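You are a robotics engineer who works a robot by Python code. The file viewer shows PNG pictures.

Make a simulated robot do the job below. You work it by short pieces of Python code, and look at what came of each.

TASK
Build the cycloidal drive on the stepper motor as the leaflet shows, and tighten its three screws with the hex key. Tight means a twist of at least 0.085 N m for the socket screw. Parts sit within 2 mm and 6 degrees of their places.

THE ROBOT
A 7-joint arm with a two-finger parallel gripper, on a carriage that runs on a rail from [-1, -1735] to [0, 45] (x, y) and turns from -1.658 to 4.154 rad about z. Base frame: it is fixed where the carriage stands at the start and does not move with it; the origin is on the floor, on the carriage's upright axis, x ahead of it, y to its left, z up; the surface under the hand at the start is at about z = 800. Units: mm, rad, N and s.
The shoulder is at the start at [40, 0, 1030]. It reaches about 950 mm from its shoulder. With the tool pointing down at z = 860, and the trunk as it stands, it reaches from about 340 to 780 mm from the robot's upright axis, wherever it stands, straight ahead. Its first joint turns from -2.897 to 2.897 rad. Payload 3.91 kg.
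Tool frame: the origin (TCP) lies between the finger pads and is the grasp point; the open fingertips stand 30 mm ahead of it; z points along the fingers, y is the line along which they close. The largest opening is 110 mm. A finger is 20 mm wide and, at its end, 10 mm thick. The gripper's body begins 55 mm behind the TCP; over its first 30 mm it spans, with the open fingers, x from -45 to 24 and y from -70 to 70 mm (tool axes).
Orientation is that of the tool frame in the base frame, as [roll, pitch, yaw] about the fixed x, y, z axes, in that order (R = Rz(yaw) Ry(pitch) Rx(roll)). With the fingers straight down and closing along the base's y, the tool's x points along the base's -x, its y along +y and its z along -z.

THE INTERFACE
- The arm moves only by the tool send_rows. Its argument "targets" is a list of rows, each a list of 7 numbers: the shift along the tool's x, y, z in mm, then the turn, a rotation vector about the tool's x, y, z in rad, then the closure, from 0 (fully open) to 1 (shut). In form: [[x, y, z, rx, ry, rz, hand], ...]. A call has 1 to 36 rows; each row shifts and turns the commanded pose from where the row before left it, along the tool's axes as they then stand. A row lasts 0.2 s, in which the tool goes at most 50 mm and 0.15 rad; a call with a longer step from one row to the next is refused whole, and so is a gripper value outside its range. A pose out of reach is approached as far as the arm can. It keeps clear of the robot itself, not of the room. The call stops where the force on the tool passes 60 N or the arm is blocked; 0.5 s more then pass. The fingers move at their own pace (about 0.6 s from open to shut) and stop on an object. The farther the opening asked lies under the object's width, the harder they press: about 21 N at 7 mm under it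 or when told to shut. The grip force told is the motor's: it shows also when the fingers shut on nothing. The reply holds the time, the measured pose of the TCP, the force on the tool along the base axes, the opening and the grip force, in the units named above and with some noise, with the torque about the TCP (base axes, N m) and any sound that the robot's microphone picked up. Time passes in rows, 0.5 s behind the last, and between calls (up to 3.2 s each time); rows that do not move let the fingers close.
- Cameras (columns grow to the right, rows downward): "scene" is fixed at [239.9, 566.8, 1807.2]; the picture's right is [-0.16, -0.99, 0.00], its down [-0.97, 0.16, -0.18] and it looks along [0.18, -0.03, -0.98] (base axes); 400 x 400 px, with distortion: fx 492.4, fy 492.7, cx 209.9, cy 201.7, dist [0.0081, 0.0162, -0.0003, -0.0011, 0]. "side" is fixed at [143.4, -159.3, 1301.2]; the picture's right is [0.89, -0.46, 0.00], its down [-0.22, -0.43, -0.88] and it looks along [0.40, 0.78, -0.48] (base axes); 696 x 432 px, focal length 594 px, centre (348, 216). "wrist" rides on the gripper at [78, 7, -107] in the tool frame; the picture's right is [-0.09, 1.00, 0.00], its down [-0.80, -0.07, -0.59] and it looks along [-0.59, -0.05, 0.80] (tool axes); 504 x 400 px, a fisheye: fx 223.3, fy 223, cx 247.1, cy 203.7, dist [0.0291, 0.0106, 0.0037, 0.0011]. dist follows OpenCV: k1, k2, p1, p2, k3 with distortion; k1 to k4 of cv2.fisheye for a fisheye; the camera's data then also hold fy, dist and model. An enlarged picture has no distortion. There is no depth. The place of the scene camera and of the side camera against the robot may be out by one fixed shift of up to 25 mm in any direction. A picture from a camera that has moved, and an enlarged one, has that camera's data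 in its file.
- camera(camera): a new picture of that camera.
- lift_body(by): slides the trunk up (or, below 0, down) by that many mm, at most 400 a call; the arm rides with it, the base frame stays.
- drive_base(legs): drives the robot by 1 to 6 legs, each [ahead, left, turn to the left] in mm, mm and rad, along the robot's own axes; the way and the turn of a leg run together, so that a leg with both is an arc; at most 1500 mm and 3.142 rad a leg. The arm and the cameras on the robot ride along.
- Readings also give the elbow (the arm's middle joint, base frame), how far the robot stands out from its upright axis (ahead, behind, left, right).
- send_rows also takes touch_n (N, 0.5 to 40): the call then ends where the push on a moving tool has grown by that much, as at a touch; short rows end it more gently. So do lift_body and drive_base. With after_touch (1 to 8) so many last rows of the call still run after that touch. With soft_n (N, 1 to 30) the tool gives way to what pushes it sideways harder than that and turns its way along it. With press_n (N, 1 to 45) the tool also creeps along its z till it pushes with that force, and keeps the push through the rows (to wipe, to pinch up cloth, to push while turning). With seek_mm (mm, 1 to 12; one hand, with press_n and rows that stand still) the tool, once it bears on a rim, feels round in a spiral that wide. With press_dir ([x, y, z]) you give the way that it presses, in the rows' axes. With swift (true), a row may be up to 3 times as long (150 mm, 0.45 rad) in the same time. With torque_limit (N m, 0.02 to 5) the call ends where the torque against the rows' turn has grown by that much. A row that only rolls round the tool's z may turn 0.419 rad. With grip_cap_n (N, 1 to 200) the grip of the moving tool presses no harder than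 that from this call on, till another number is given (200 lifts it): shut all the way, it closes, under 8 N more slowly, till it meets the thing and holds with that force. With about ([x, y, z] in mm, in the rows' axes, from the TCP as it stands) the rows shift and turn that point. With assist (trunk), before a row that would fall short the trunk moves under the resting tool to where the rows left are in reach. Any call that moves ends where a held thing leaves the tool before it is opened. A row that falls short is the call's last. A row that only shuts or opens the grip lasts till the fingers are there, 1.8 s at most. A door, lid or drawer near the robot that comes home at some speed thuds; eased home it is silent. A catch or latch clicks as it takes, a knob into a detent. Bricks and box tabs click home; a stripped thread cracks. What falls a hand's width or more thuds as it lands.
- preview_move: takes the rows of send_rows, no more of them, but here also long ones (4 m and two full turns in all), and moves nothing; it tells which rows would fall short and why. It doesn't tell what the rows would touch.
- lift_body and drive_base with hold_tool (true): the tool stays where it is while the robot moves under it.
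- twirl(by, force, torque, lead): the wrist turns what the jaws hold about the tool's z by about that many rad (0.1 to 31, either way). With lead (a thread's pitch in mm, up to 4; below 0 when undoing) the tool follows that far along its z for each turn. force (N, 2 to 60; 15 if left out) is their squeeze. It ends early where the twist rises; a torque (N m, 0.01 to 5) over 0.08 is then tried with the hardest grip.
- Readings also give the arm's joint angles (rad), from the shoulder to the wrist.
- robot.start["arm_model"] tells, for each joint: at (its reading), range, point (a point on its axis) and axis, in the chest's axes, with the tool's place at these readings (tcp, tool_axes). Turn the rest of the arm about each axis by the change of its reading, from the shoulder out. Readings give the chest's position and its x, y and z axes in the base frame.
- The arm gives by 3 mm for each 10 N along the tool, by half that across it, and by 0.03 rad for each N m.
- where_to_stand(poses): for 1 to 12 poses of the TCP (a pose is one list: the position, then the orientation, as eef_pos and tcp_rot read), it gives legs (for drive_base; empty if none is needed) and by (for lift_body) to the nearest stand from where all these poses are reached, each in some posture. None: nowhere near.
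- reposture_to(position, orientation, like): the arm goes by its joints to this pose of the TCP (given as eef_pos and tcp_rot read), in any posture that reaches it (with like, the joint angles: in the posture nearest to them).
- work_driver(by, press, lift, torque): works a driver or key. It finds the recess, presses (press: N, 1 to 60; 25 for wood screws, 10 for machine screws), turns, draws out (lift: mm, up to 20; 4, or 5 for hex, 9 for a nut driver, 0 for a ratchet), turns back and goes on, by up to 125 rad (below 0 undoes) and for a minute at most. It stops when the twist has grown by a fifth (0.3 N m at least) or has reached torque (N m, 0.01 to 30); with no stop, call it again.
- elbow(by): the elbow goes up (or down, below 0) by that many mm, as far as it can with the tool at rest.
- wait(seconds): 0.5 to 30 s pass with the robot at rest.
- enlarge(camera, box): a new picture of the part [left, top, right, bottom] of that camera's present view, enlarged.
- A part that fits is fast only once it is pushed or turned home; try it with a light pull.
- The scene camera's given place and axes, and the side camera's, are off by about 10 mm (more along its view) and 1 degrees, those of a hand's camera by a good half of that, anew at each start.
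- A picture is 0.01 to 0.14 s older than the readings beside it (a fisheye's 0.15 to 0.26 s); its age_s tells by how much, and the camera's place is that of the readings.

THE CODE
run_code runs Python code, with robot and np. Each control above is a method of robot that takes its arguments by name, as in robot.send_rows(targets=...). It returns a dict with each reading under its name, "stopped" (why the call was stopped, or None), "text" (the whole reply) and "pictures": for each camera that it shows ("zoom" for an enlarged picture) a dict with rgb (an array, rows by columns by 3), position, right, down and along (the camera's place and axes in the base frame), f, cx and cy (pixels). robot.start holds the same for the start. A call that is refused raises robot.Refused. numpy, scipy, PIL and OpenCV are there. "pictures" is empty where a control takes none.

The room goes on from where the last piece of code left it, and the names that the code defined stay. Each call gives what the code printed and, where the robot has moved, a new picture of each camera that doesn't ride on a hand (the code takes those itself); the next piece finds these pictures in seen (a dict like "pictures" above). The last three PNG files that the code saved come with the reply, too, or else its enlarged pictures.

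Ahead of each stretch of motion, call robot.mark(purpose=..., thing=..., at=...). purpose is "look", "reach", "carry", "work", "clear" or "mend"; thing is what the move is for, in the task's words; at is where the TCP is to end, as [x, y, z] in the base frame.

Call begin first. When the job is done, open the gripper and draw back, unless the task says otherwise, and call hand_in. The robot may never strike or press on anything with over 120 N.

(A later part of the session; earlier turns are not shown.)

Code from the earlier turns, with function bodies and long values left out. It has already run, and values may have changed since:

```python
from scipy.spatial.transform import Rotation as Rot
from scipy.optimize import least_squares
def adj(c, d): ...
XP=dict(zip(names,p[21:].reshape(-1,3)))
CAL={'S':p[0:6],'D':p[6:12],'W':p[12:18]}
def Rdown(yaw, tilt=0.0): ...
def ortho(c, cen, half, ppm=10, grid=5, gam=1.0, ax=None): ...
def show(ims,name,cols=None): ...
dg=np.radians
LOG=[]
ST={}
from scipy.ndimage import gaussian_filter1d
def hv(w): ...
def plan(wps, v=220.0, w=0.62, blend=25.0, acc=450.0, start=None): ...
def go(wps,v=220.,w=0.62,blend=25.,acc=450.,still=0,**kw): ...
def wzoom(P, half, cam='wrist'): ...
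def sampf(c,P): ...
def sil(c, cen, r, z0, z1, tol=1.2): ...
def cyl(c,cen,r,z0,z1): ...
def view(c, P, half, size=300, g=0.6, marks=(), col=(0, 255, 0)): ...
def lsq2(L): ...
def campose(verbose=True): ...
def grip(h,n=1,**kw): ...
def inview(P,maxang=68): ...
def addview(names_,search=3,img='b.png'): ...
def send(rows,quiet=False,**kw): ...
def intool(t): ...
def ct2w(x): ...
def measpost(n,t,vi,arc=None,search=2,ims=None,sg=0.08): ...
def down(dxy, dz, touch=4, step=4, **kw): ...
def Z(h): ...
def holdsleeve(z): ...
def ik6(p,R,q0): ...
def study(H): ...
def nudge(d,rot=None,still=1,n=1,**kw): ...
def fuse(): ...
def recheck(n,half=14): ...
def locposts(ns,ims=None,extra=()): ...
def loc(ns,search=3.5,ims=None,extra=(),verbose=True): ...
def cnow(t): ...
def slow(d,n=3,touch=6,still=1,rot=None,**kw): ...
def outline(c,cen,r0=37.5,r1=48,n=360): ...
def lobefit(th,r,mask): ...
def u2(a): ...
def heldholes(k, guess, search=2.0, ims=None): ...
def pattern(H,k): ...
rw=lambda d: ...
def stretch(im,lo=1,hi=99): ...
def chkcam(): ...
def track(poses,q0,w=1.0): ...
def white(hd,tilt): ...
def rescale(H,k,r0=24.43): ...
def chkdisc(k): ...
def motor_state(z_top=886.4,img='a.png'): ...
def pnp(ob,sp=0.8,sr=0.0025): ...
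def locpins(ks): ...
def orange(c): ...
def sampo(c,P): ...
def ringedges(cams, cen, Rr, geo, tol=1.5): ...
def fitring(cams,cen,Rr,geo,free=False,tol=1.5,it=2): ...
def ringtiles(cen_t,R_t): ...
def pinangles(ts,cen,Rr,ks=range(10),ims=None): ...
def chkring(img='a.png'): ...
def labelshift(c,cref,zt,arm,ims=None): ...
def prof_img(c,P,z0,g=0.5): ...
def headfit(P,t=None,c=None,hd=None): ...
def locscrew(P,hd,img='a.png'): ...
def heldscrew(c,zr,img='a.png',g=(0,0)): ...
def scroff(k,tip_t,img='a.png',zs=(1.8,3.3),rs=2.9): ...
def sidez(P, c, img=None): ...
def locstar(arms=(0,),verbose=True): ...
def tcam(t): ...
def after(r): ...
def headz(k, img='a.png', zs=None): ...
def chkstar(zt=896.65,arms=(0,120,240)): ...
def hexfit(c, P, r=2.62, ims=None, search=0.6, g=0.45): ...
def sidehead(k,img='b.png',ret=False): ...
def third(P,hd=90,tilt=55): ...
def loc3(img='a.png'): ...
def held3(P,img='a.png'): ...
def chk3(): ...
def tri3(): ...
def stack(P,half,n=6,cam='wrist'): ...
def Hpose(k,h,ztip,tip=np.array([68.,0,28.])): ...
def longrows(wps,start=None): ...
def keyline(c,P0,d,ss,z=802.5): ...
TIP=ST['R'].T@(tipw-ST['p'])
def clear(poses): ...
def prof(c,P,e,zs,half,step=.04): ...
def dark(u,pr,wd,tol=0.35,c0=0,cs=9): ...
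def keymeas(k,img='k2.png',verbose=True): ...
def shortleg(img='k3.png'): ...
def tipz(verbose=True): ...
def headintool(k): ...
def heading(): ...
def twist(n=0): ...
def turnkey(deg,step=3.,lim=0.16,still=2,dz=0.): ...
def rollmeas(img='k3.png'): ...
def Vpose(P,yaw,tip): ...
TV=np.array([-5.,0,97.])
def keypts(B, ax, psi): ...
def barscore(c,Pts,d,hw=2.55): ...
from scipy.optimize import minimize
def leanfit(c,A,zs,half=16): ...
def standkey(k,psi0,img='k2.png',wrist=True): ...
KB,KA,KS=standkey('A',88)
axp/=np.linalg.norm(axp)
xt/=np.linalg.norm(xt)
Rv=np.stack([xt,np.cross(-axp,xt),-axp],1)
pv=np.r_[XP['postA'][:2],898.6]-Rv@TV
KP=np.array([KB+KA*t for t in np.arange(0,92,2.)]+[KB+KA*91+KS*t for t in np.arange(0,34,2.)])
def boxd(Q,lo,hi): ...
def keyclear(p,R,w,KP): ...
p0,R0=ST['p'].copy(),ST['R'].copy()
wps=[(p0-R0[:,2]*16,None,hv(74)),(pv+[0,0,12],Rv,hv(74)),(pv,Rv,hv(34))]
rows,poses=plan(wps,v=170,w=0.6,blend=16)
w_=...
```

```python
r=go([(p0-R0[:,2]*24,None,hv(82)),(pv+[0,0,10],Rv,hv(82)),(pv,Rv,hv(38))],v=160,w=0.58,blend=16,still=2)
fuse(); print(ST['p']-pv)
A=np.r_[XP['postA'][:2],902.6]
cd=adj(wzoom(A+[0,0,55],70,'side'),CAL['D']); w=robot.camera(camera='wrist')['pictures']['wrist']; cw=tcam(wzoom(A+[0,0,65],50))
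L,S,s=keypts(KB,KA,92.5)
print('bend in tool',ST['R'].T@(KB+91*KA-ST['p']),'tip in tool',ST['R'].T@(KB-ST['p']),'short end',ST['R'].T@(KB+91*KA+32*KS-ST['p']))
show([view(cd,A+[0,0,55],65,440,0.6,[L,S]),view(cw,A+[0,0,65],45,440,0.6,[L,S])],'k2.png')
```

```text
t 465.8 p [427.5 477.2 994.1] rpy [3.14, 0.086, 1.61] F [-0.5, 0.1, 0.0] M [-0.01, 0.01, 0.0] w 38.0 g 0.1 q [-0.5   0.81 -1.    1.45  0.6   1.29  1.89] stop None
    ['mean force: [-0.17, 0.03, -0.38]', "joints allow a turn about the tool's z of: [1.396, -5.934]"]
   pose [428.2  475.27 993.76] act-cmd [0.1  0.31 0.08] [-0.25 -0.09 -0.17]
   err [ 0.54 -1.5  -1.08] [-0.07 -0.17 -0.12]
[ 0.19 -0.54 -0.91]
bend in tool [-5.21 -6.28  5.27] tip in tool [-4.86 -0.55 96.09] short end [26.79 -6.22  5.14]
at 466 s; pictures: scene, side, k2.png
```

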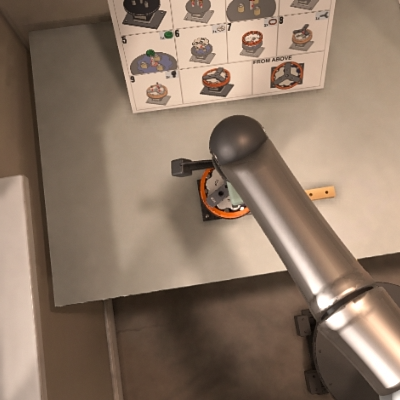

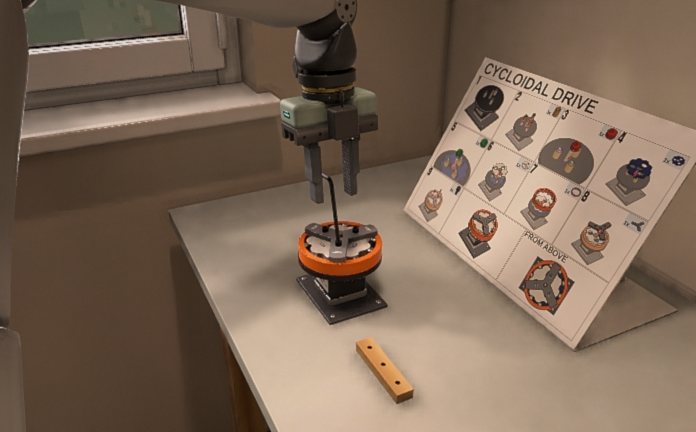

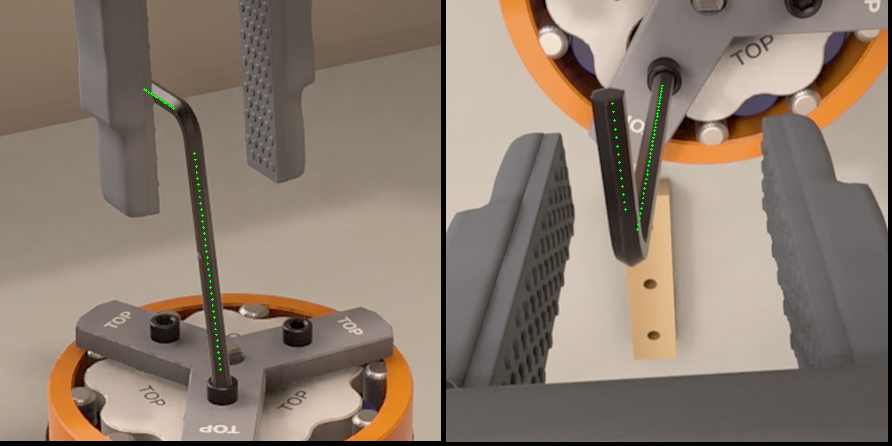

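```python
r=send([Z(hv(w)) for w in (22,17,13,9)]+[Z(1.0)]*3)
fuse()
cd=adj(wzoom(A+[0,0,55],70,'side'),CAL['D']); cw=tcam(wzoom(A+[0,0,65],50))
show([view(cd,A+[0,0,55],65,440,0.6),view(cw,A+[0,0,65],45,440,0.6)],'k2.png')
cw=tcam(wzoom(A+[0,0,10],22)); cd=adj(wzoom(A+[0,0,10],22,'side'),CAL['D'])
show([view(cd,A+[0,0,8],18,440,0.5),view(cw,A+[0,0,8],18,440,0.5)],'k3.png')
```

```text
t 468.0 p [427.5 477.2 994.1] rpy [-3.141, 0.086, 1.61] F [-0.6, 0.4, -0.2] M [0.02, 0.05, -0.02] w 4.5 g 20.9 q [-0.5   0.81 -0.99  1.45  0.6   1.29  1.89] stop None
    ['mean force: [-0.13, -0.06, 0.14]', "joints allow a turn about the tool's z of: [1.396, -5.934]"]
   pose [428.1  475.33 993.79] act-cmd [-0.01  0.37  0.11] [-0.27 -0.03 -0.17]
at 468 s; pictures: scene, side, k2.png, k3.png
```

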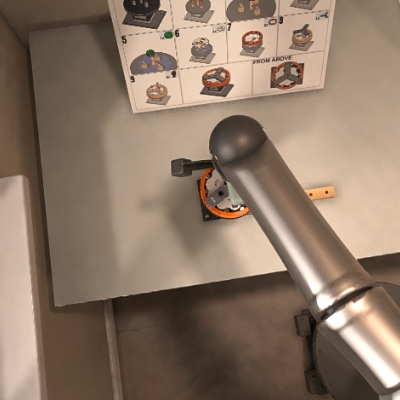

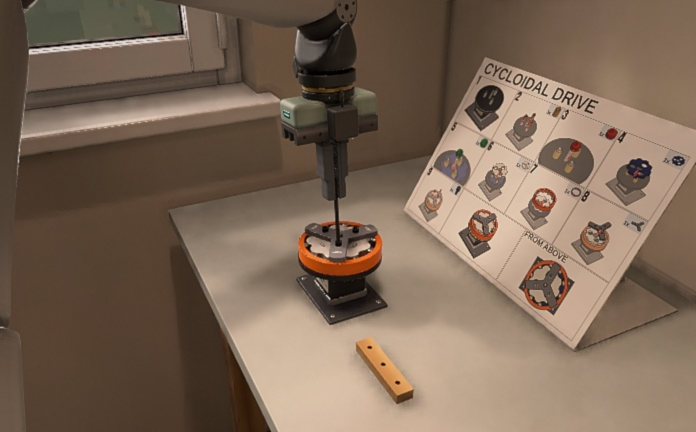

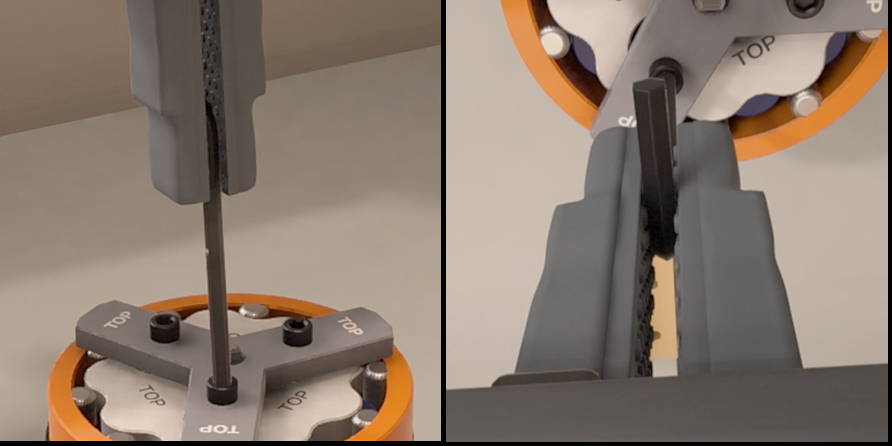

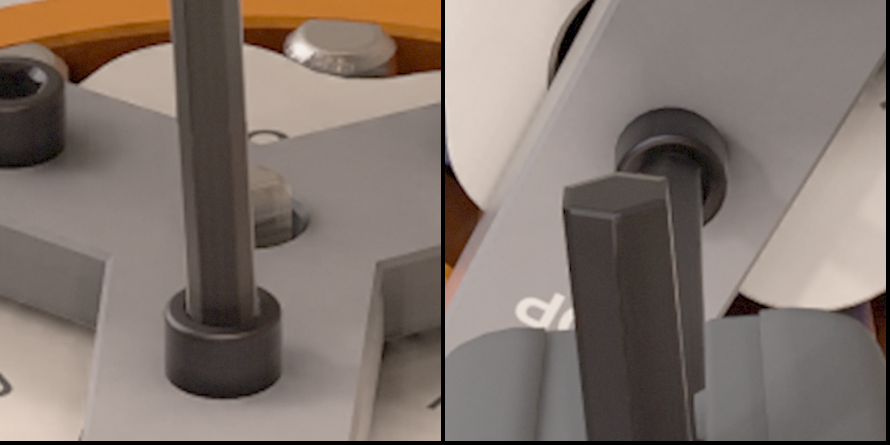

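```python
def sidelean(k,zmax=958):
    A=np.r_[XP['post'+k][:2],900.3]; cd=adj(stack(A+[0,0,30],40,2,'side'),CAL['D']); tz=ct2w(TIP)[2]
    e,pts=leanfit(cd,A,np.arange(max(908,tz+5),zmax,1.5)); Q=np.array([np.r_[A[:2],z]+a*e for z,a,_,_ in pts]); d=np.linalg.svd(Q-Q.mean(0))[2][0]; n=np.cross(d,Q.mean(0)-cd['position']); n/=np.linalg.norm(n)
    ax=np.cross(n,ST['R'][:,1]); ax/=np.linalg.norm(ax); ax*=np.sign(ax[2]); return ax,len(pts),n,Q.mean(0)
locstar((0,120))
TIP=ST['R'].T@(np.r_[XP['postA'][:2],898.6]-ST['p']); print('tip in tool',TIP)
ax,n_,_,_=sidelean('A'); print('axis',np.degrees(np.arctan(ax[:2]/ax[2])),n_,'in tool',ST['R'].T@-ax)
# the short leg's end as the wrist camera sees it
E0=ct2w([27.5,0,5]); t=wzoom(E0,9); c=tcam(t); show([ortho(c,E0,8,25,1,0.5,(ST['R'][:,1],-ST['R'][:,2]))],'k2.png')
```

```text
ring fit n 218 med 0.048 geo [57.7  49.49 17.95]
   tool [427.32 477.22 993.27] minus readings [-0.33  0.48 -0.75] ring centre [0.81 0.33] tips z 963.38
tip in tool [-5.39  0.11 95.49]
axis [-0.14  4.89] 33 in tool [ 0. -0.  1.]
at 468 s; pictures: k2.png
```

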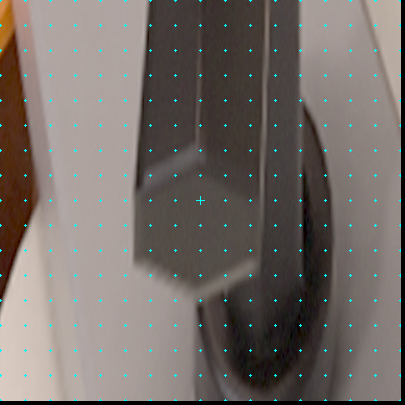

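```python
TIP=np.array([-5.3,0.,95.5]); FB=np.array([-0.17,0.03,-0.38])
def heading(): return np.degrees(np.arctan2(-ST['R'][1,0],-ST['R'][0,0]))
robot.mark(purpose='work',thing='screw A (tighten with the hex key)',at=[float(a) for a in Vpose(np.r_[XP['postA'][:2],898.6],-115,TIP)[0]])
rv=Rot.from_matrix(ST['R'].T@Rdown(dg(-92))).as_rotvec()
r=send([[0,0,0,*[float(a) for a in rv/3],1.0]]*3,about=[float(a) for a in TIP])
twist(0)
if not r['stopped'] and np.linalg.norm(r['ft_force'])<8:
    r=turnkey(40,step=2.0,lim=0.14,still=0)
    twist(3); locstar((0,120)); print('tip-post',ct2w(TIP)-np.r_[XP['postA'][:2],902.6])
cw=tcam(wzoom(A+[0,0,10],22)); cd=adj(wzoom(A+[0,0,10],22,'side'),CAL['D'])
show([view(cd,A+[0,0,8],18,440,0.5),view(cw,A+[0,0,8],18,440,0.5)],'k3.png')
```

```text
t 469.1 p [429.1 469.8 995.5] rpy [-3.138, -0.002, 1.54] F [-0.8, 0.1, -0.3] M [0.01, 0.09, 0.05] w 4.5 g 21.0 q [-0.49  0.76 -0.99  1.52  0.66  1.23  1.9 ] stop None
    ["joints allow a turn about the tool's z of: [1.396, -6.109]"]
   pose [429.12 468.95 994.34] act-cmd [ 0.34  2.15 -0.1 ] [-0.34  0.17 -0.02]
   twist [0.05] mean 0.053 | M [0.01 0.09 0.05] F [-0.63  0.07  0.08] rxF [ 0.01  0.06 -0.  ] w 4.5 g 21.0 heading -91.7
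t 470.5 p [429.4 469.6 995.5] rpy [-3.139, 0.0, 1.433] F [-0.3, 0.3, 0.1] M [0.04, 0.0, 0.12] w 4.5 g 20.5 q [-0.5   0.77 -1.01  1.52  0.68  1.24  2.  ] stop stopped in row 4: the torque grew by the amount asked; the commanded pose is now the measured one
    ["joints allow a turn about the tool's z of: [1.222, -6.109]", 'stopped in row 4: the torque grew by the amount asked; the commanded pose is now the measured one']
   pose [427.97 467.76 994.63] act-cmd [-4.12  2.59  0.18] [-0.2   0.05 33.82]
   twist [0.12 0.08 0.07 0.06] mean 0.083 | M [ 0.01 -0.01  0.08] F [-0.1  -0.03  0.34] rxF [-0.01  0.01 -0.  ] w 4.5 g 21.4 heading -97.9
   ring fit n 228 med 0.049 geo [57.7  49.49 17.95]
   tool [428.75 468.98 994.34] minus readings [ 0.07  0.3  -0.73] ring centre [0.79 0.41] tips z 964.34
tip-post [-0.22  0.21 -3.77]
at 472 s; pictures: scene, side, k3.png
```

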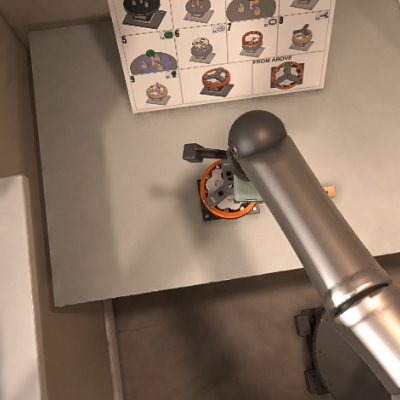

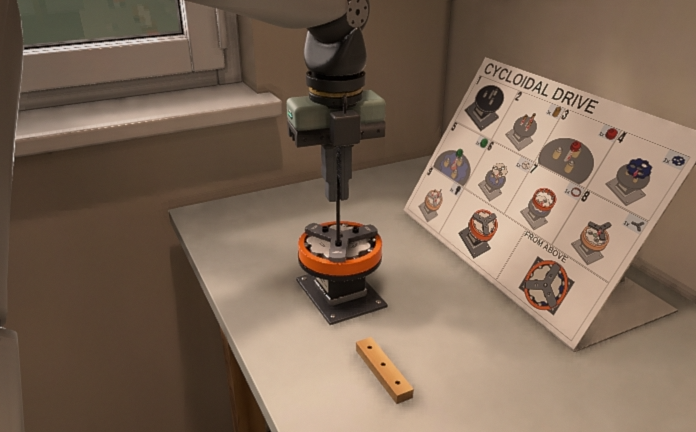

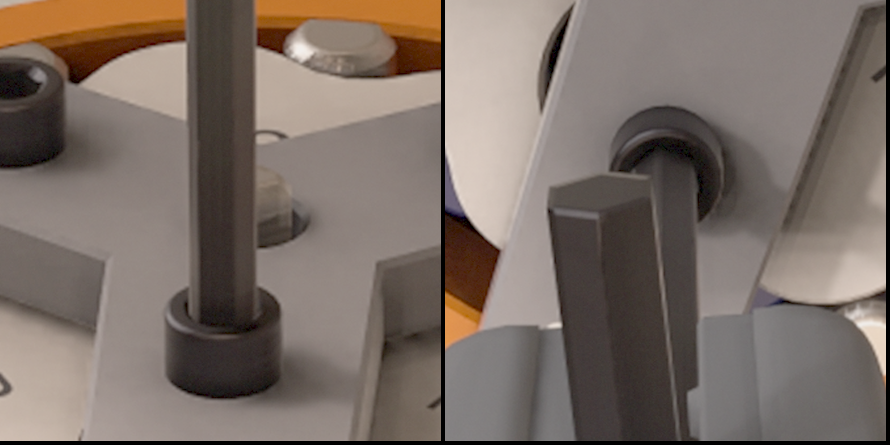

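```python
r=turnkey(10,step=1.0,lim=0.13,still=0)
twist(3)
def windup():
    E0=ct2w([27.5,0,6]); c=tcam(wzoom(E0,9)); return ortho(c,E0,7,25,1,0.5,(ST['R'][:,1],-ST['R'][:,2]))
fuse(); show([windup()],'k3.png')
```

```text
t 474.9 p [429.7 468.9 995.4] rpy [3.139, -0.006, 1.345] F [0.9, -1.1, 0.4] M [0.01, 0.01, 0.12] w 4.4 g 20.8 q [-0.51  0.77 -1.03  1.52  0.69  1.24  2.08] stop stopped in row 7: the torque grew by the amount asked; the commanded pose is now the measured one
    ["joints allow a turn about the tool's z of: [1.047, -6.283]", 'stopped in row 7: the torque grew by the amount asked; the commanded pose is now the measured one']
   pose [428.87 468.58 994.19] act-cmd [-3.79  4.13 -0.26] [-0.29 -0.39 38.65]
   twist [0.11 0.08 0.08 0.06] mean 0.084 | M [ 0.02 -0.01  0.09] F [ 0.17 -0.38  0.51] rxF [-0.04 -0.01  0.  ] w 4.4 g 21.2 heading -103.1
at 476 s; pictures: scene, side, k3.png
```

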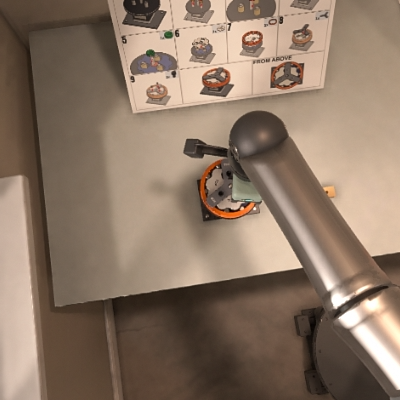

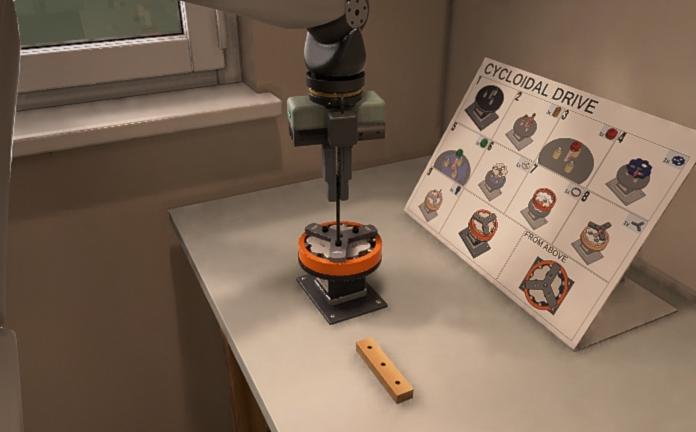

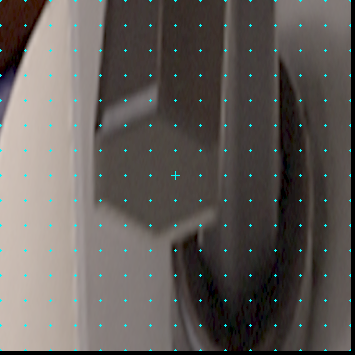

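```python
def endy():
    # y of the short leg's end in the tool frame, from its left silhouette edge
    E0=ct2w([27.5,0,6]); c=tcam(wzoom(E0,9)); y=np.arange(-6,-1,.02); pr=sampf(c,E0+y[None,:,None]*ST['R'][:,1]+np.arange(-1,1.1,.25)[:,None,None]*ST['R'][:,2]).sum(2).mean(0)
    return y[gaussian_filter1d(pr,4,order=1).argmin()]+2.4
print(endy())
o=[]
for i in range(8):
    x=robot.wait(seconds=0.5); o.append((x['time'],x['moment'][2],x['tcp_rot'][2],x['width'],endy()))
print(np.array(o)); print(np.array(o)[:,1].mean())
print([(l['time'],l['moment'][2]) for l in LOG[-24:] if abs(l['ft_force'][2])<1.5][:14])
show([np.zeros((4,4,3),np.uint8)],'a.png')
```

```text
-0.8800000000000581
[[477.     0.12   1.34   4.3   -0.88]
 [477.5    0.14   1.34   4.3   -0.9 ]
 [478.     0.16   1.34   4.3   -0.9 ]
 [478.5    0.11   1.34   4.3   -0.9 ]
 [479.     0.18   1.34   4.3   -0.9 ]
 [479.5    0.09   1.34   4.3   -0.9 ]
 [480.     0.15   1.34   4.3   -0.9 ]
 [480.6    0.12   1.34   4.3   -0.9 ]]
0.13375
[(318.3, -0.02), (323.3, 0.0), (324.6, -0.02), (386.0, 0.0), (415.6, -0.05), (417.1, -0.01), (417.9, -0.02), (438.2, 0.02), (440.9, 0.01), (442.9, -0.03), (444.2, 0.0), (444.9, 0.01), (450.2, 0.0), (451.4, 0.0)]
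at 481 s; pictures: scene, side, a.png
```

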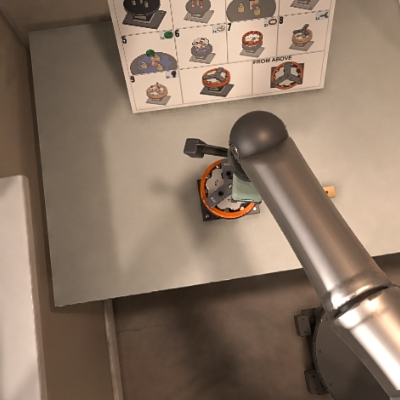

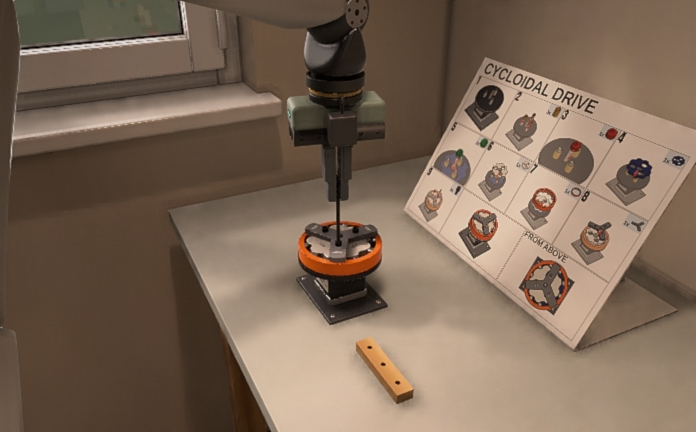

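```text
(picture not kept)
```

```python
r=turnkey(4.5,step=1.5,lim=0.15,still=0)
twist(5); print('endy',endy())
show([np.zeros((4,4,3),np.uint8)],'a.png')
```

```text
t 481.6 p [429.8 468.7 995.4] rpy [3.139, -0.007, 1.269] F [0.1, -0.4, 0.0] M [-0.02, -0.04, 0.22] w 4.7 g 20.6 q [-0.52  0.78 -1.04  1.53  0.7   1.23  2.14] stop None
    ["joints allow a turn about the tool's z of: [1.047, -6.283]"]
   pose [428.45 467.72 995.11] act-cmd [-4.44  3.56  0.67] [-0.27 -0.57 39.05]
   twist [0.22 0.2  0.18 0.18 0.15 0.18] mean 0.183 | M [-0.   -0.04  0.18] F [ 0.33 -0.54  0.35] rxF [-0.05 -0.03  0.  ] w 4.7 g 21.4 heading -107.2
endy -1.26000000000005
at 484 s; pictures: scene, side, a.png
```

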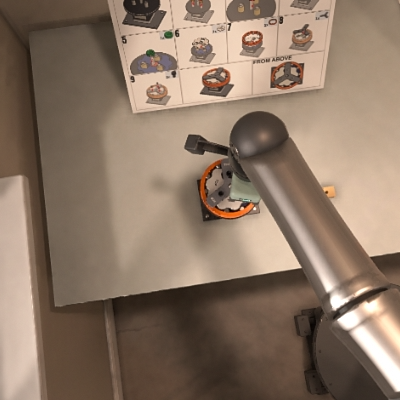

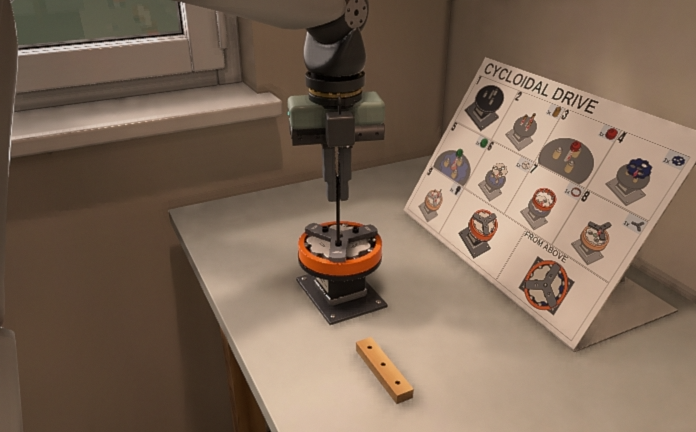

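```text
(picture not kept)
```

```python
locstar((0,120)); tA=ST['R'].T@(np.r_[XP['postA'][:2],898.6]-ST['p']); print('tip in tool',tA)
TIP=(TIP+tA)/2; TIP[1]=0
pB,RB=Vpose(np.r_[XP['postB'][:2],902.6+4.5],-93,TIP)
robot.mark(purpose='carry',thing='hex key (to screw B)',at=[float(a) for a in pB-[0,0,8.5]])
tp=ct2w(TIP); R1=Rot.from_euler('z',dg(5)).as_matrix()@ST['R']; p1=tp-R1@TIP
rows1,_=plan([(p1,R1)],v=100,w=0.3); rows1=rows1[:]
rows2,poses=plan([(p1+[0,0,17],R1),(pB+[0,0,8],RB),(pB,RB)],v=90,blend=9,start=(p1,R1))
for p,R in poses: print(np.round(p+R@TIP,1))
r=send(rows1+rows2+[Z(1.0)]*2)
def vmeas(k,img='k3.png'):
    locstar((0,120,240),verbose=False); A=np.r_[XP['post'+k][:2],902.6]; d=ct2w(TIP)-A
    cd=adj(stack(A+[0,0,10],22,2,'side'),CAL['D']); v=A-cd['position']; vh=np.r_[v[:2],0]/np.hypot(*v[:2]); e=np.array([vh[1],-vh[0],0])
    u,im=prof(cd,A,e,np.arange(898.8,901.0,.2),10); hc,hw,_=dark(u,im.mean(0),9.6,.4,0,2); pts=[]
    for z in np.arange(max(d[2],0)+902.6+4,926,1.5):
        u,im=prof(cd,A,e,z+np.arange(-.5,.6,.25),9); pts.append(dark(u,im.mean(0),5.1,.6,0,5)[0])
    ks=np.median(pts)-hc; off=d[:2]+e[:2]*(ks-d@e)
    print('   tip-head by hand pose',np.round(d,2),'| across the side view',round(ks,2),'vs',round(d@e,2),'-> offset',np.round(off,2))
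    cw=tcam(wzoom(A+[0,0,4],16))
    if img: show([ortho(cd,A+[0,0,5],(12,14),15,0,0.5,(e,np.array([0,0,1.]))),view(cw,A+[0,0,2],12,420,0.45)],img)
    return off,d[2]
off,gap=vmeas('B')
ims=[]; P=np.r_[XP['postA'][:2],902.0]; c=tcam(stack(P,9,4)); print('A socket now',hexfit(c,P,ims=ims,search=0.9)); show(ims,'k2.png')
```

```text
ring fit n 229 med 0.047 geo [57.7  49.49 17.95]
   tool [428.91 468.45 994.27] minus readings [-0.21  0.23 -0.98] ring centre [0.75 0.39] tips z 964.28
tip in tool [-5.51  0.13 95.64]
[427.8 463.8 906.8]
[434.9 467.9 915.5]
[449.7 476.4 915.3]
[463.4 484.2 913.7]
[464.7 485.  907.1]
t 486.2 p [ 466.4  491.8 1003.1] rpy [3.141, 0.004, 1.506] F [0.4, 0.3, 0.2] M [0.01, -0.01, 0.02] w 4.5 g 20.6 q [-0.38  0.84 -0.96  1.32  0.68  1.32  1.97] stop None
    ['mean force: [-0.06, 0.02, -0.34]', "joints allow a turn about the tool's z of: [1.222, -5.934]"]
   pose [ 465.37  488.8  1002.45] act-cmd [-9.41 30.33 -0.03] [-0.36 -0.46 38.36]
   ring fit n 198 med 0.041 geo [57.7  49.49 17.95]
   tip-head by hand pose [0.61 0.13 3.9 ] | across the side view 1.04 vs 0.48 -> offset [ 1.11 -0.12]
A socket now (np.float64(48.0), array([428.03, 464.27, 902.  ]), np.float32(0.64), np.float32(0.55))
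at 486 s; pictures: scene, side, k3.png, k2.png
```

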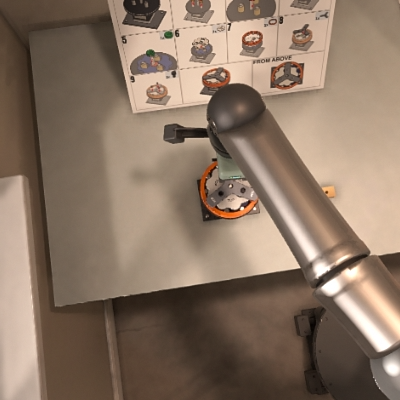

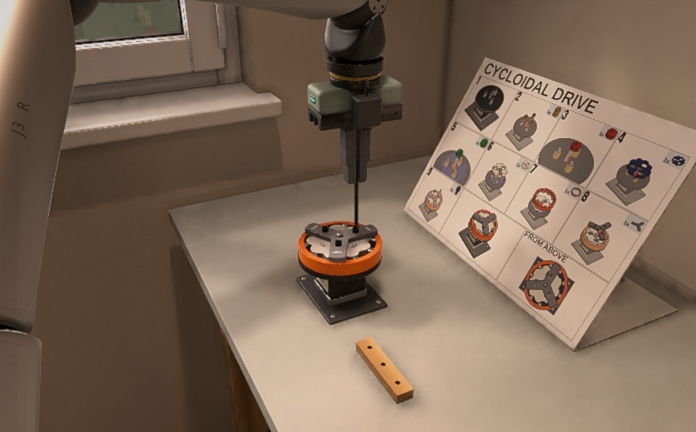

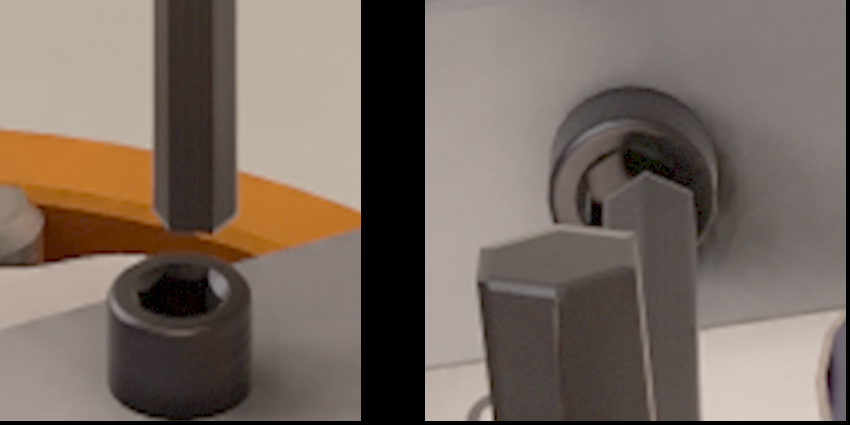

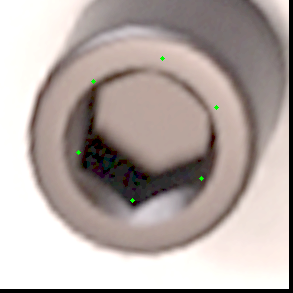

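```python
def tipcheck():
    T=ct2w(TIP); c=tcam(stack(T,8,3)); return ortho(c,T,5,40,1,0.45,(ST['R'][:,1],ST['R'][:,0]))
im0=tipcheck()
r=nudge([-off[0],-off[1],-(gap-1.5)],n=2,still=2,touch_n=3)
off,gap=vmeas('B'); show([im0],'k2.png')
```

```text
t 487.2 p [ 464.   490.4 1000.9] rpy [3.141, 0.004, 1.506] F [0.0, -0.2, -0.2] M [-0.04, 0.02, 0.02] w 4.5 g 20.4 q [-0.39  0.84 -0.95  1.33  0.68  1.31  1.97] stop None
    ['mean force: [-0.29, -0.15, -0.69]', "joints allow a turn about the tool's z of: [1.222, -5.934]"]
   pose [463.88 490.46 999.88] act-cmd [-10.1   31.19  -0.22] [-0.37 -0.42 38.41]
   ring fit n 203 med 0.041 geo [57.7  49.49 17.95]
   label 240 poor 0.7274025
   tip-head by hand pose [-1.53  0.06  1.49] | across the side view -0.84 vs -1.39 -> offset [-1.04 -0.19]
at 487 s; pictures: scene, side, k3.png, k2.png
```

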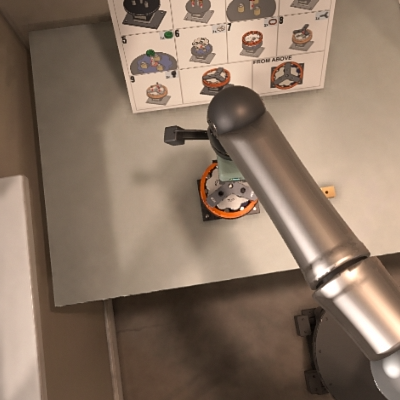

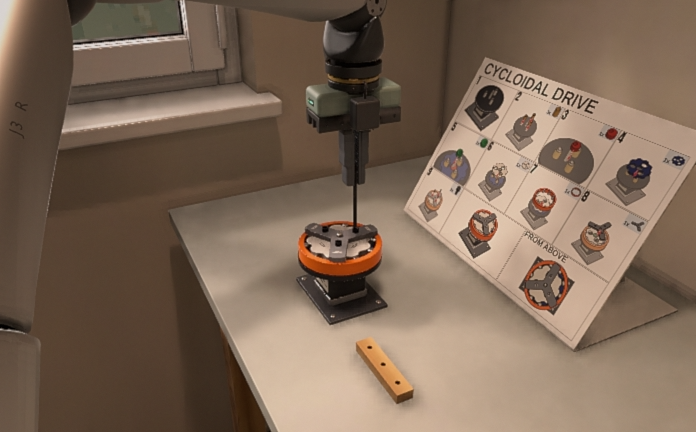

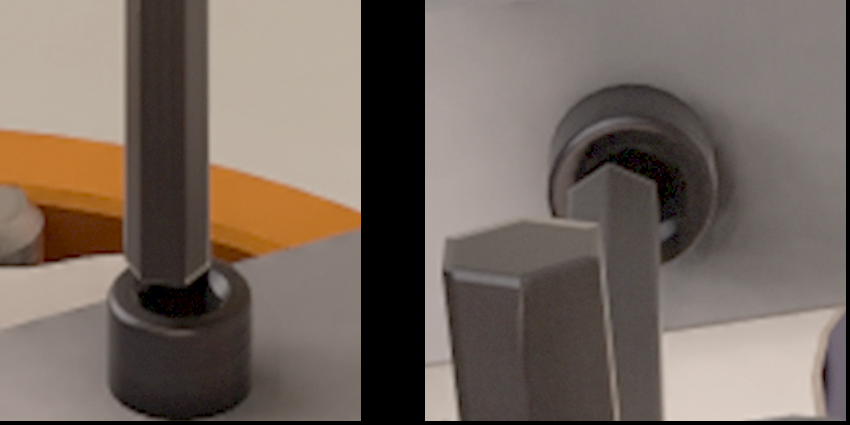

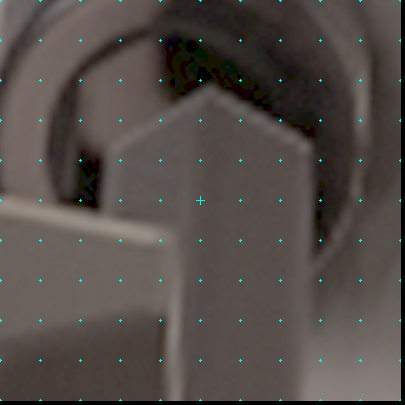

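```python
TIP[1]=0.35
r=send([rw([0.75,0.1,-0.4])]+[rw([0,0,-0.9])]*6+[Z(1.0)]*2,touch_n=4)
off,gap=vmeas('B')
```

```text
t 489.2 p [463.9 489.7 994.5] rpy [3.141, -0.001, 1.506] F [0.6, 1.6, 1.1] M [0.08, -0.02, -0.03] w 4.5 g 21.0 q [-0.39  0.84 -0.95  1.34  0.68  1.3   1.96] stop None
    ['mean force: [-0.01, 1.03, 0.17]', "joints allow a turn about the tool's z of: [1.222, -5.934]"]
   pose [463.91 488.64 995.1 ] act-cmd [-10.69  29.7    0.81] [-0.25 -0.48 38.26]
   ring fit n 198 med 0.025 geo [57.7  49.49 17.95]
   label 240 poor 0.74889004
   tip-head by hand pose [-0.51 -0.41 -3.55] | across the side view -0.02 vs -0.27 -> offset [-0.29 -0.52]
at 489 s; pictures: scene, side, k3.png
```

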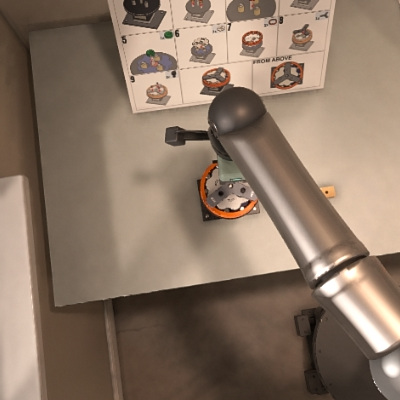

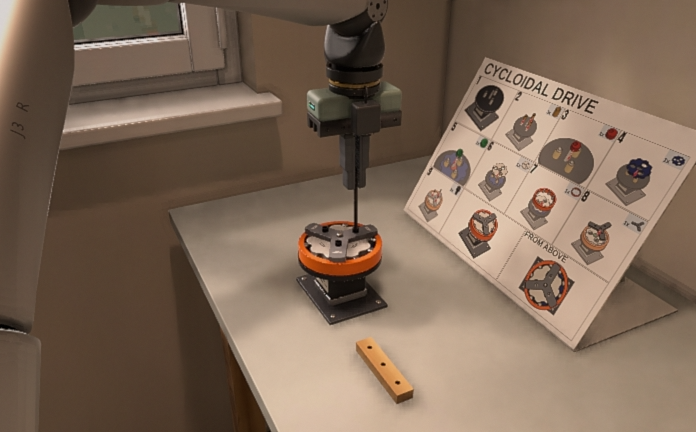

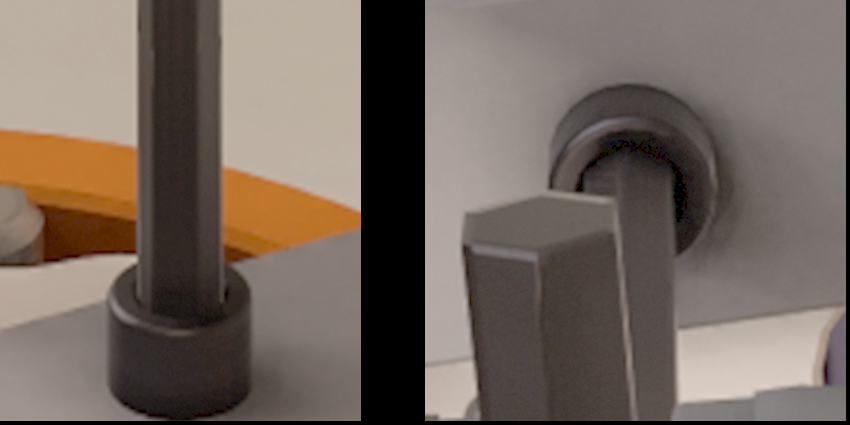

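```python
robot.mark(purpose='work',thing='screw B (tighten with the hex key)',at=[float(a) for a in Vpose(np.r_[XP['postB'][:2],898.8],-115,TIP)[0]])
print('endy',endy(),'heading',heading())
r=turnkey(48,step=1.5,lim=0.19,still=0,dz=0.6)
twist(3); print('endy',endy())
off,gap=vmeas('B')
```

```text
endy -0.3400000000000696 heading -93.72194308311104
t 494.1 p [468.2 490.3 993.7] rpy [-3.139, 0.007, 1.188] F [0.4, -0.8, 0.0] M [0.0, -0.02, 0.13] w 4.7 g 21.6 q [-0.4   0.87 -1.    1.32  0.72  1.33  2.26] stop stopped in row 13: the torque grew by the amount asked; the commanded pose is now the measured one
    ["joints allow a turn about the tool's z of: [0.873, -6.283]", 'stopped in row 13: the torque grew by the amount asked; the commanded pose is now the measured one']
   pose [467.01 489.89 993.51] act-cmd [-9.61 34.84 -0.13] [-0.24 -0.09 68.02]
   twist [0.12 0.14 0.14 0.14] mean 0.135 | M [0.   0.   0.14] F [ 0.2  -0.45  0.3 ] rxF [-0.04 -0.02  0.  ] w 4.7 g 20.9 heading -112.0
endy -1.0600000000000542
   ring fit n 195 med 0.042 geo [57.7  49.49 17.95]
   label 240 poor 0.046599668
   tip-head by hand pose [-0.1  -0.3  -3.74] | across the side view 0.32 vs 0.05 -> offset [ 0.14 -0.42]
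at 496 s; pictures: scene, side, k3.png
```

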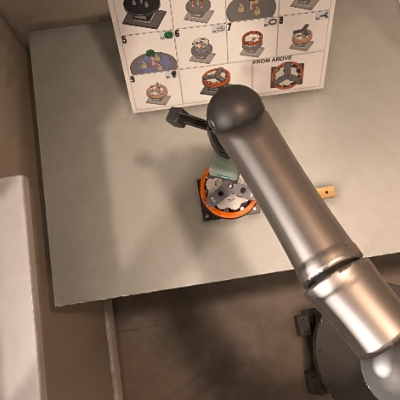

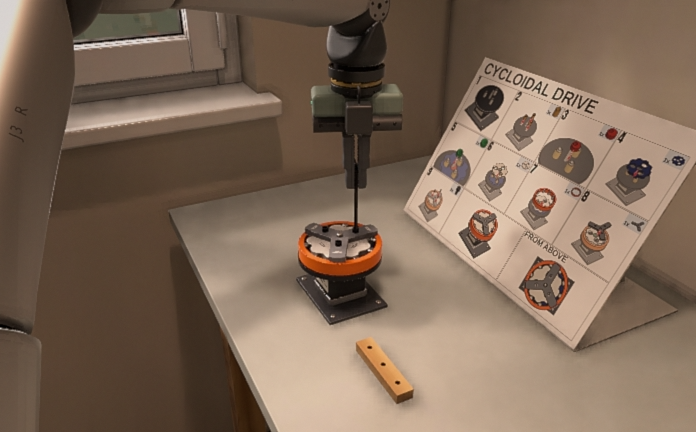

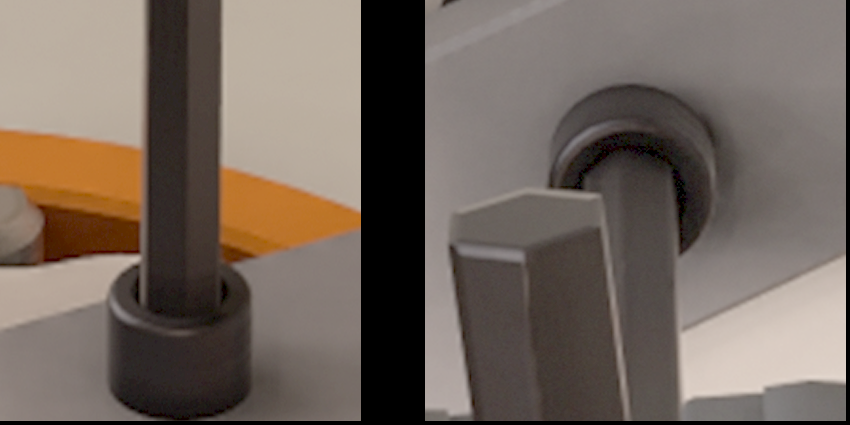

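```python
r=turnkey(2.6,step=1.3,lim=0.15,still=0)
twist(2); print('endy',endy())
locstar((0,120)); tB=ST['R'].T@(np.r_[XP['postB'][:2],898.8]-ST['p']); print('tip in tool',tB)
TIP[0]=(TIP[0]+tB[0])/2
pC,RC=Vpose(np.r_[XP['postC'][:2],902.6+4.0],-77,TIP)
robot.mark(purpose='carry',thing='hex key (to screw C)',at=[float(a) for a in pC-[0,0,8]])
tp=ct2w(TIP); R1=Rot.from_euler('z',dg(5)).as_matrix()@ST['R']; p1=tp-R1@TIP
rows1,_=plan([(p1,R1)],v=100,w=0.3)
rows2,poses=plan([(p1+[0,0,17],R1),(pC+[0,0,9],RC),(pC,RC)],v=80,blend=9,start=(p1,R1))
for p,R in poses: print(np.round(p+R@TIP,1))
r=send(rows1+rows2+[Z(1.0)]*2)
off,gap=vmeas('C')
ims=[tipcheck()]; P=np.r_[XP['postB'][:2],902.0]; c=tcam(stack(P,9,4)); print('B socket now',hexfit(c,P,ims=ims,search=0.9)); show(ims,'k2.png')
```

```text
t 496.3 p [468.7 490.  993.7] rpy [-3.137, 0.006, 1.144] F [-1.0, -0.8, 0.5] M [-0.01, 0.04, 0.2] w 4.7 g 20.9 q [-0.4   0.88 -1.01  1.32  0.73  1.34  2.3 ] stop None
    ["joints allow a turn about the tool's z of: [0.873, -6.283]"]
   pose [467.63 489.69 995.16] act-cmd [-8.99 34.92  1.52] [-0.11 -0.16 68.1 ]
   twist [0.2  0.19 0.2 ] mean 0.197 | M [0.01 0.07 0.19] F [-1.01 -0.58  0.64] rxF [-0.06  0.1  -0.  ] w 4.7 g 21.3 heading -114.5
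endy -1.2200000000000508
   ring fit n 192 med 0.044 geo [57.7  49.49 17.95]
   tool [467.5  490.11 994.36] minus readings [-0.67  0.26 -0.07] ring centre [0.79 0.3 ] tips z 964.36
tip in tool [-5.25 -0.03 95.6 ]
[465.  484.8 905.9]
[462.7 486.  915.6]
[455.7 489.9 915.8]
[448.5 494.  915.7]
[441.3 498.2 915.7]
[434.1 502.5 915.6]
[428.3 506.  913. ]
[427.9 506.2 906.6]
t 500.1 p [ 427.7  512.6 1001.3] rpy [3.139, 0.002, 1.793] F [0.1, -0.6, -0.3] M [-0.03, -0.01, 0.02] w 4.8 g 20.8 q [-0.45  0.78 -0.89  1.38  0.6   1.26  1.78] stop None
    ['mean force: [0.13, -0.29, -0.04]', "joints allow a turn about the tool's z of: [1.396, -5.76]"]
   pose [ 425.22  512.43 1003.04] act-cmd [-55.74  11.63   1.46] [-0.32 -0.12 67.94]
   ring fit n 174 med 0.033 geo [57.7  49.49 17.95]
   label 240 poor 0.04553835
   tip-head by hand pose [0.41 0.81 2.8 ] | across the side view -0.6 vs 0.05 -> offset [-0.18  1.07]
B socket now (np.float64(26.0), array([464.23, 485.43, 902.  ]), np.float32(0.65), np.float32(0.61))
at 500 s; pictures: scene, side, k3.png, k2.png
```

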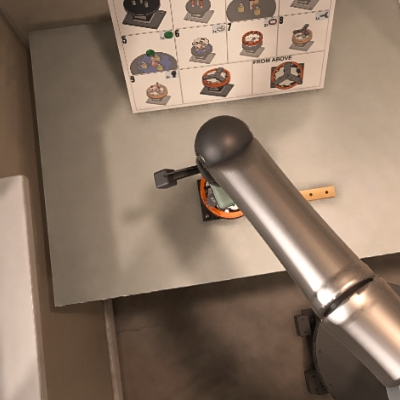

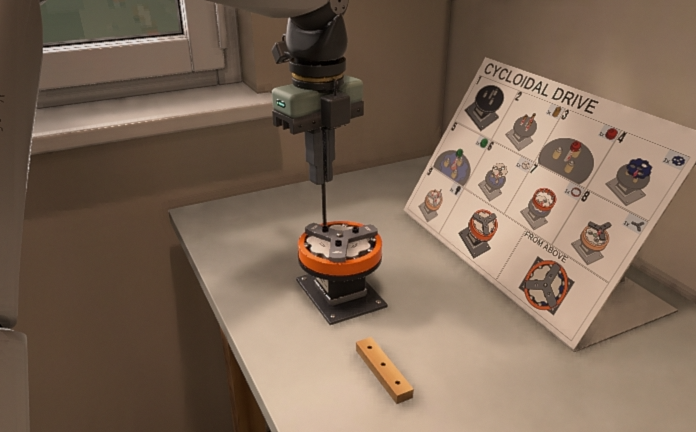

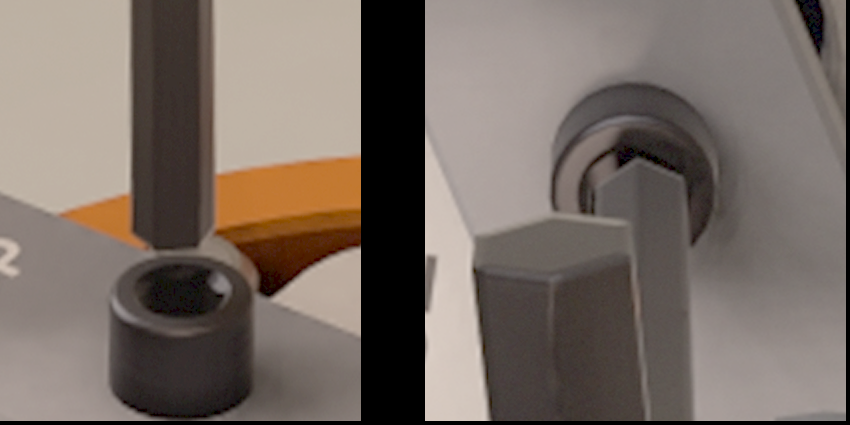

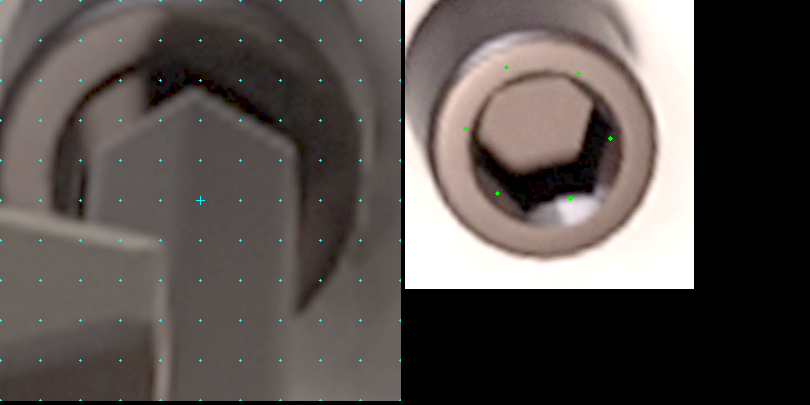

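```python
r=nudge([0.0,-0.8,-1.9],n=2,still=2,touch_n=3)
off,gap=vmeas('C')
```

```text
t 501.1 p [425.7 512.4 999.4] rpy [3.139, 0.002, 1.793] F [-0.7, -0.9, -0.6] M [0.07, -0.03, 0.01] w 4.8 g 21.1 q [-0.45  0.78 -0.88  1.39  0.6   1.26  1.78] stop None
    ['mean force: [-0.11, 0.2, -0.15]', "joints allow a turn about the tool's z of: [1.396, -5.76]"]
   pose [425.78 512.11 999.26] act-cmd [-54.43  11.6   -0.41] [-0.37 -0.19 67.88]
   ring fit n 173 med 0.04 geo [57.7  49.49 17.95]
   label 240 poor 0.05315135
   tip-head by hand pose [ 0.13  0.4  -0.06] | across the side view -0.12 vs -0.04 -> offset [0.06 0.43]
at 501 s; pictures: scene, side, k3.png
```

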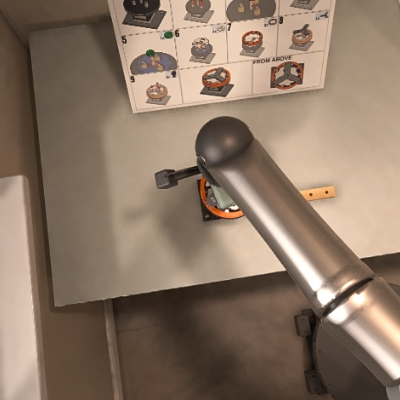

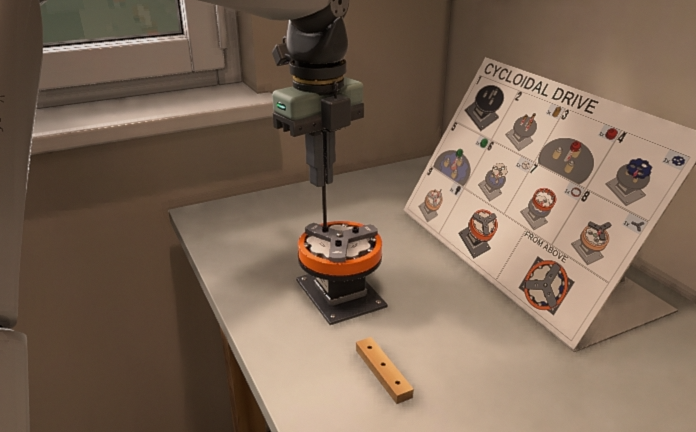

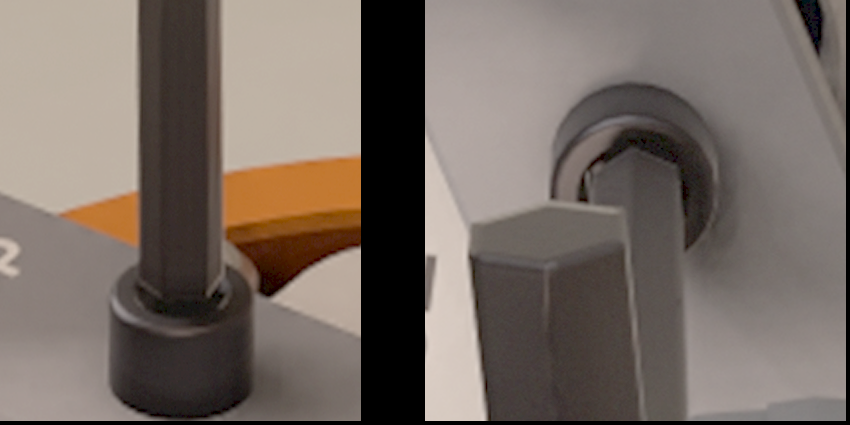

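```python
r=send([rw([0,-0.05,-0.85])]*5+[Z(1.0)]*2,touch_n=4)
off,gap=vmeas('C')
if gap<-3.0:
    robot.mark(purpose='work',thing='screw C (tighten with the hex key)',at=[float(a) for a in Vpose(np.r_[XP['postC'][:2],898.8],-100,TIP)[0]])
    print('endy',endy(),'heading',heading())
    r=turnkey(48,step=1.5,lim=0.21,still=0,dz=0.4)
    twist(3); print('endy',endy())
    off,gap=vmeas('C')
```

```text
t 503.0 p [423.3 511.7 997.2] rpy [3.134, 0.003, 1.794] F [0.9, 0.7, 0.0] M [0.03, -0.03, -0.04] w 4.8 g 20.8 q [-0.45  0.78 -0.89  1.4   0.6   1.24  1.77] stop stopped in row 7: the force on the tool changed by as much as was asked; the commanded pose now lies on the row's line, as far along as the tool got
    ['mean force: [1.81, 1.33, 2.31]', "joints allow a turn about the tool's z of: [1.396, -5.76]", "stopped in row 7: the force on the tool changed by as much as was asked; the commanded pose now lies on the row's line, as far along as the tool got"]
   pose [425.17 510.78 996.17] act-cmd [-54.81  10.33   0.75] [-0.32 -0.59 67.85]
   ring fit n 175 med 0.045 geo [57.7  49.49 17.95]
   label 240 poor 0.05687749
   tip-head by hand pose [-1.01 -0.39 -1.65] | across the side view -0.3 vs -0.77 -> offset [-0.58 -0.58]
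at 503 s; pictures: scene, side, k3.png
```

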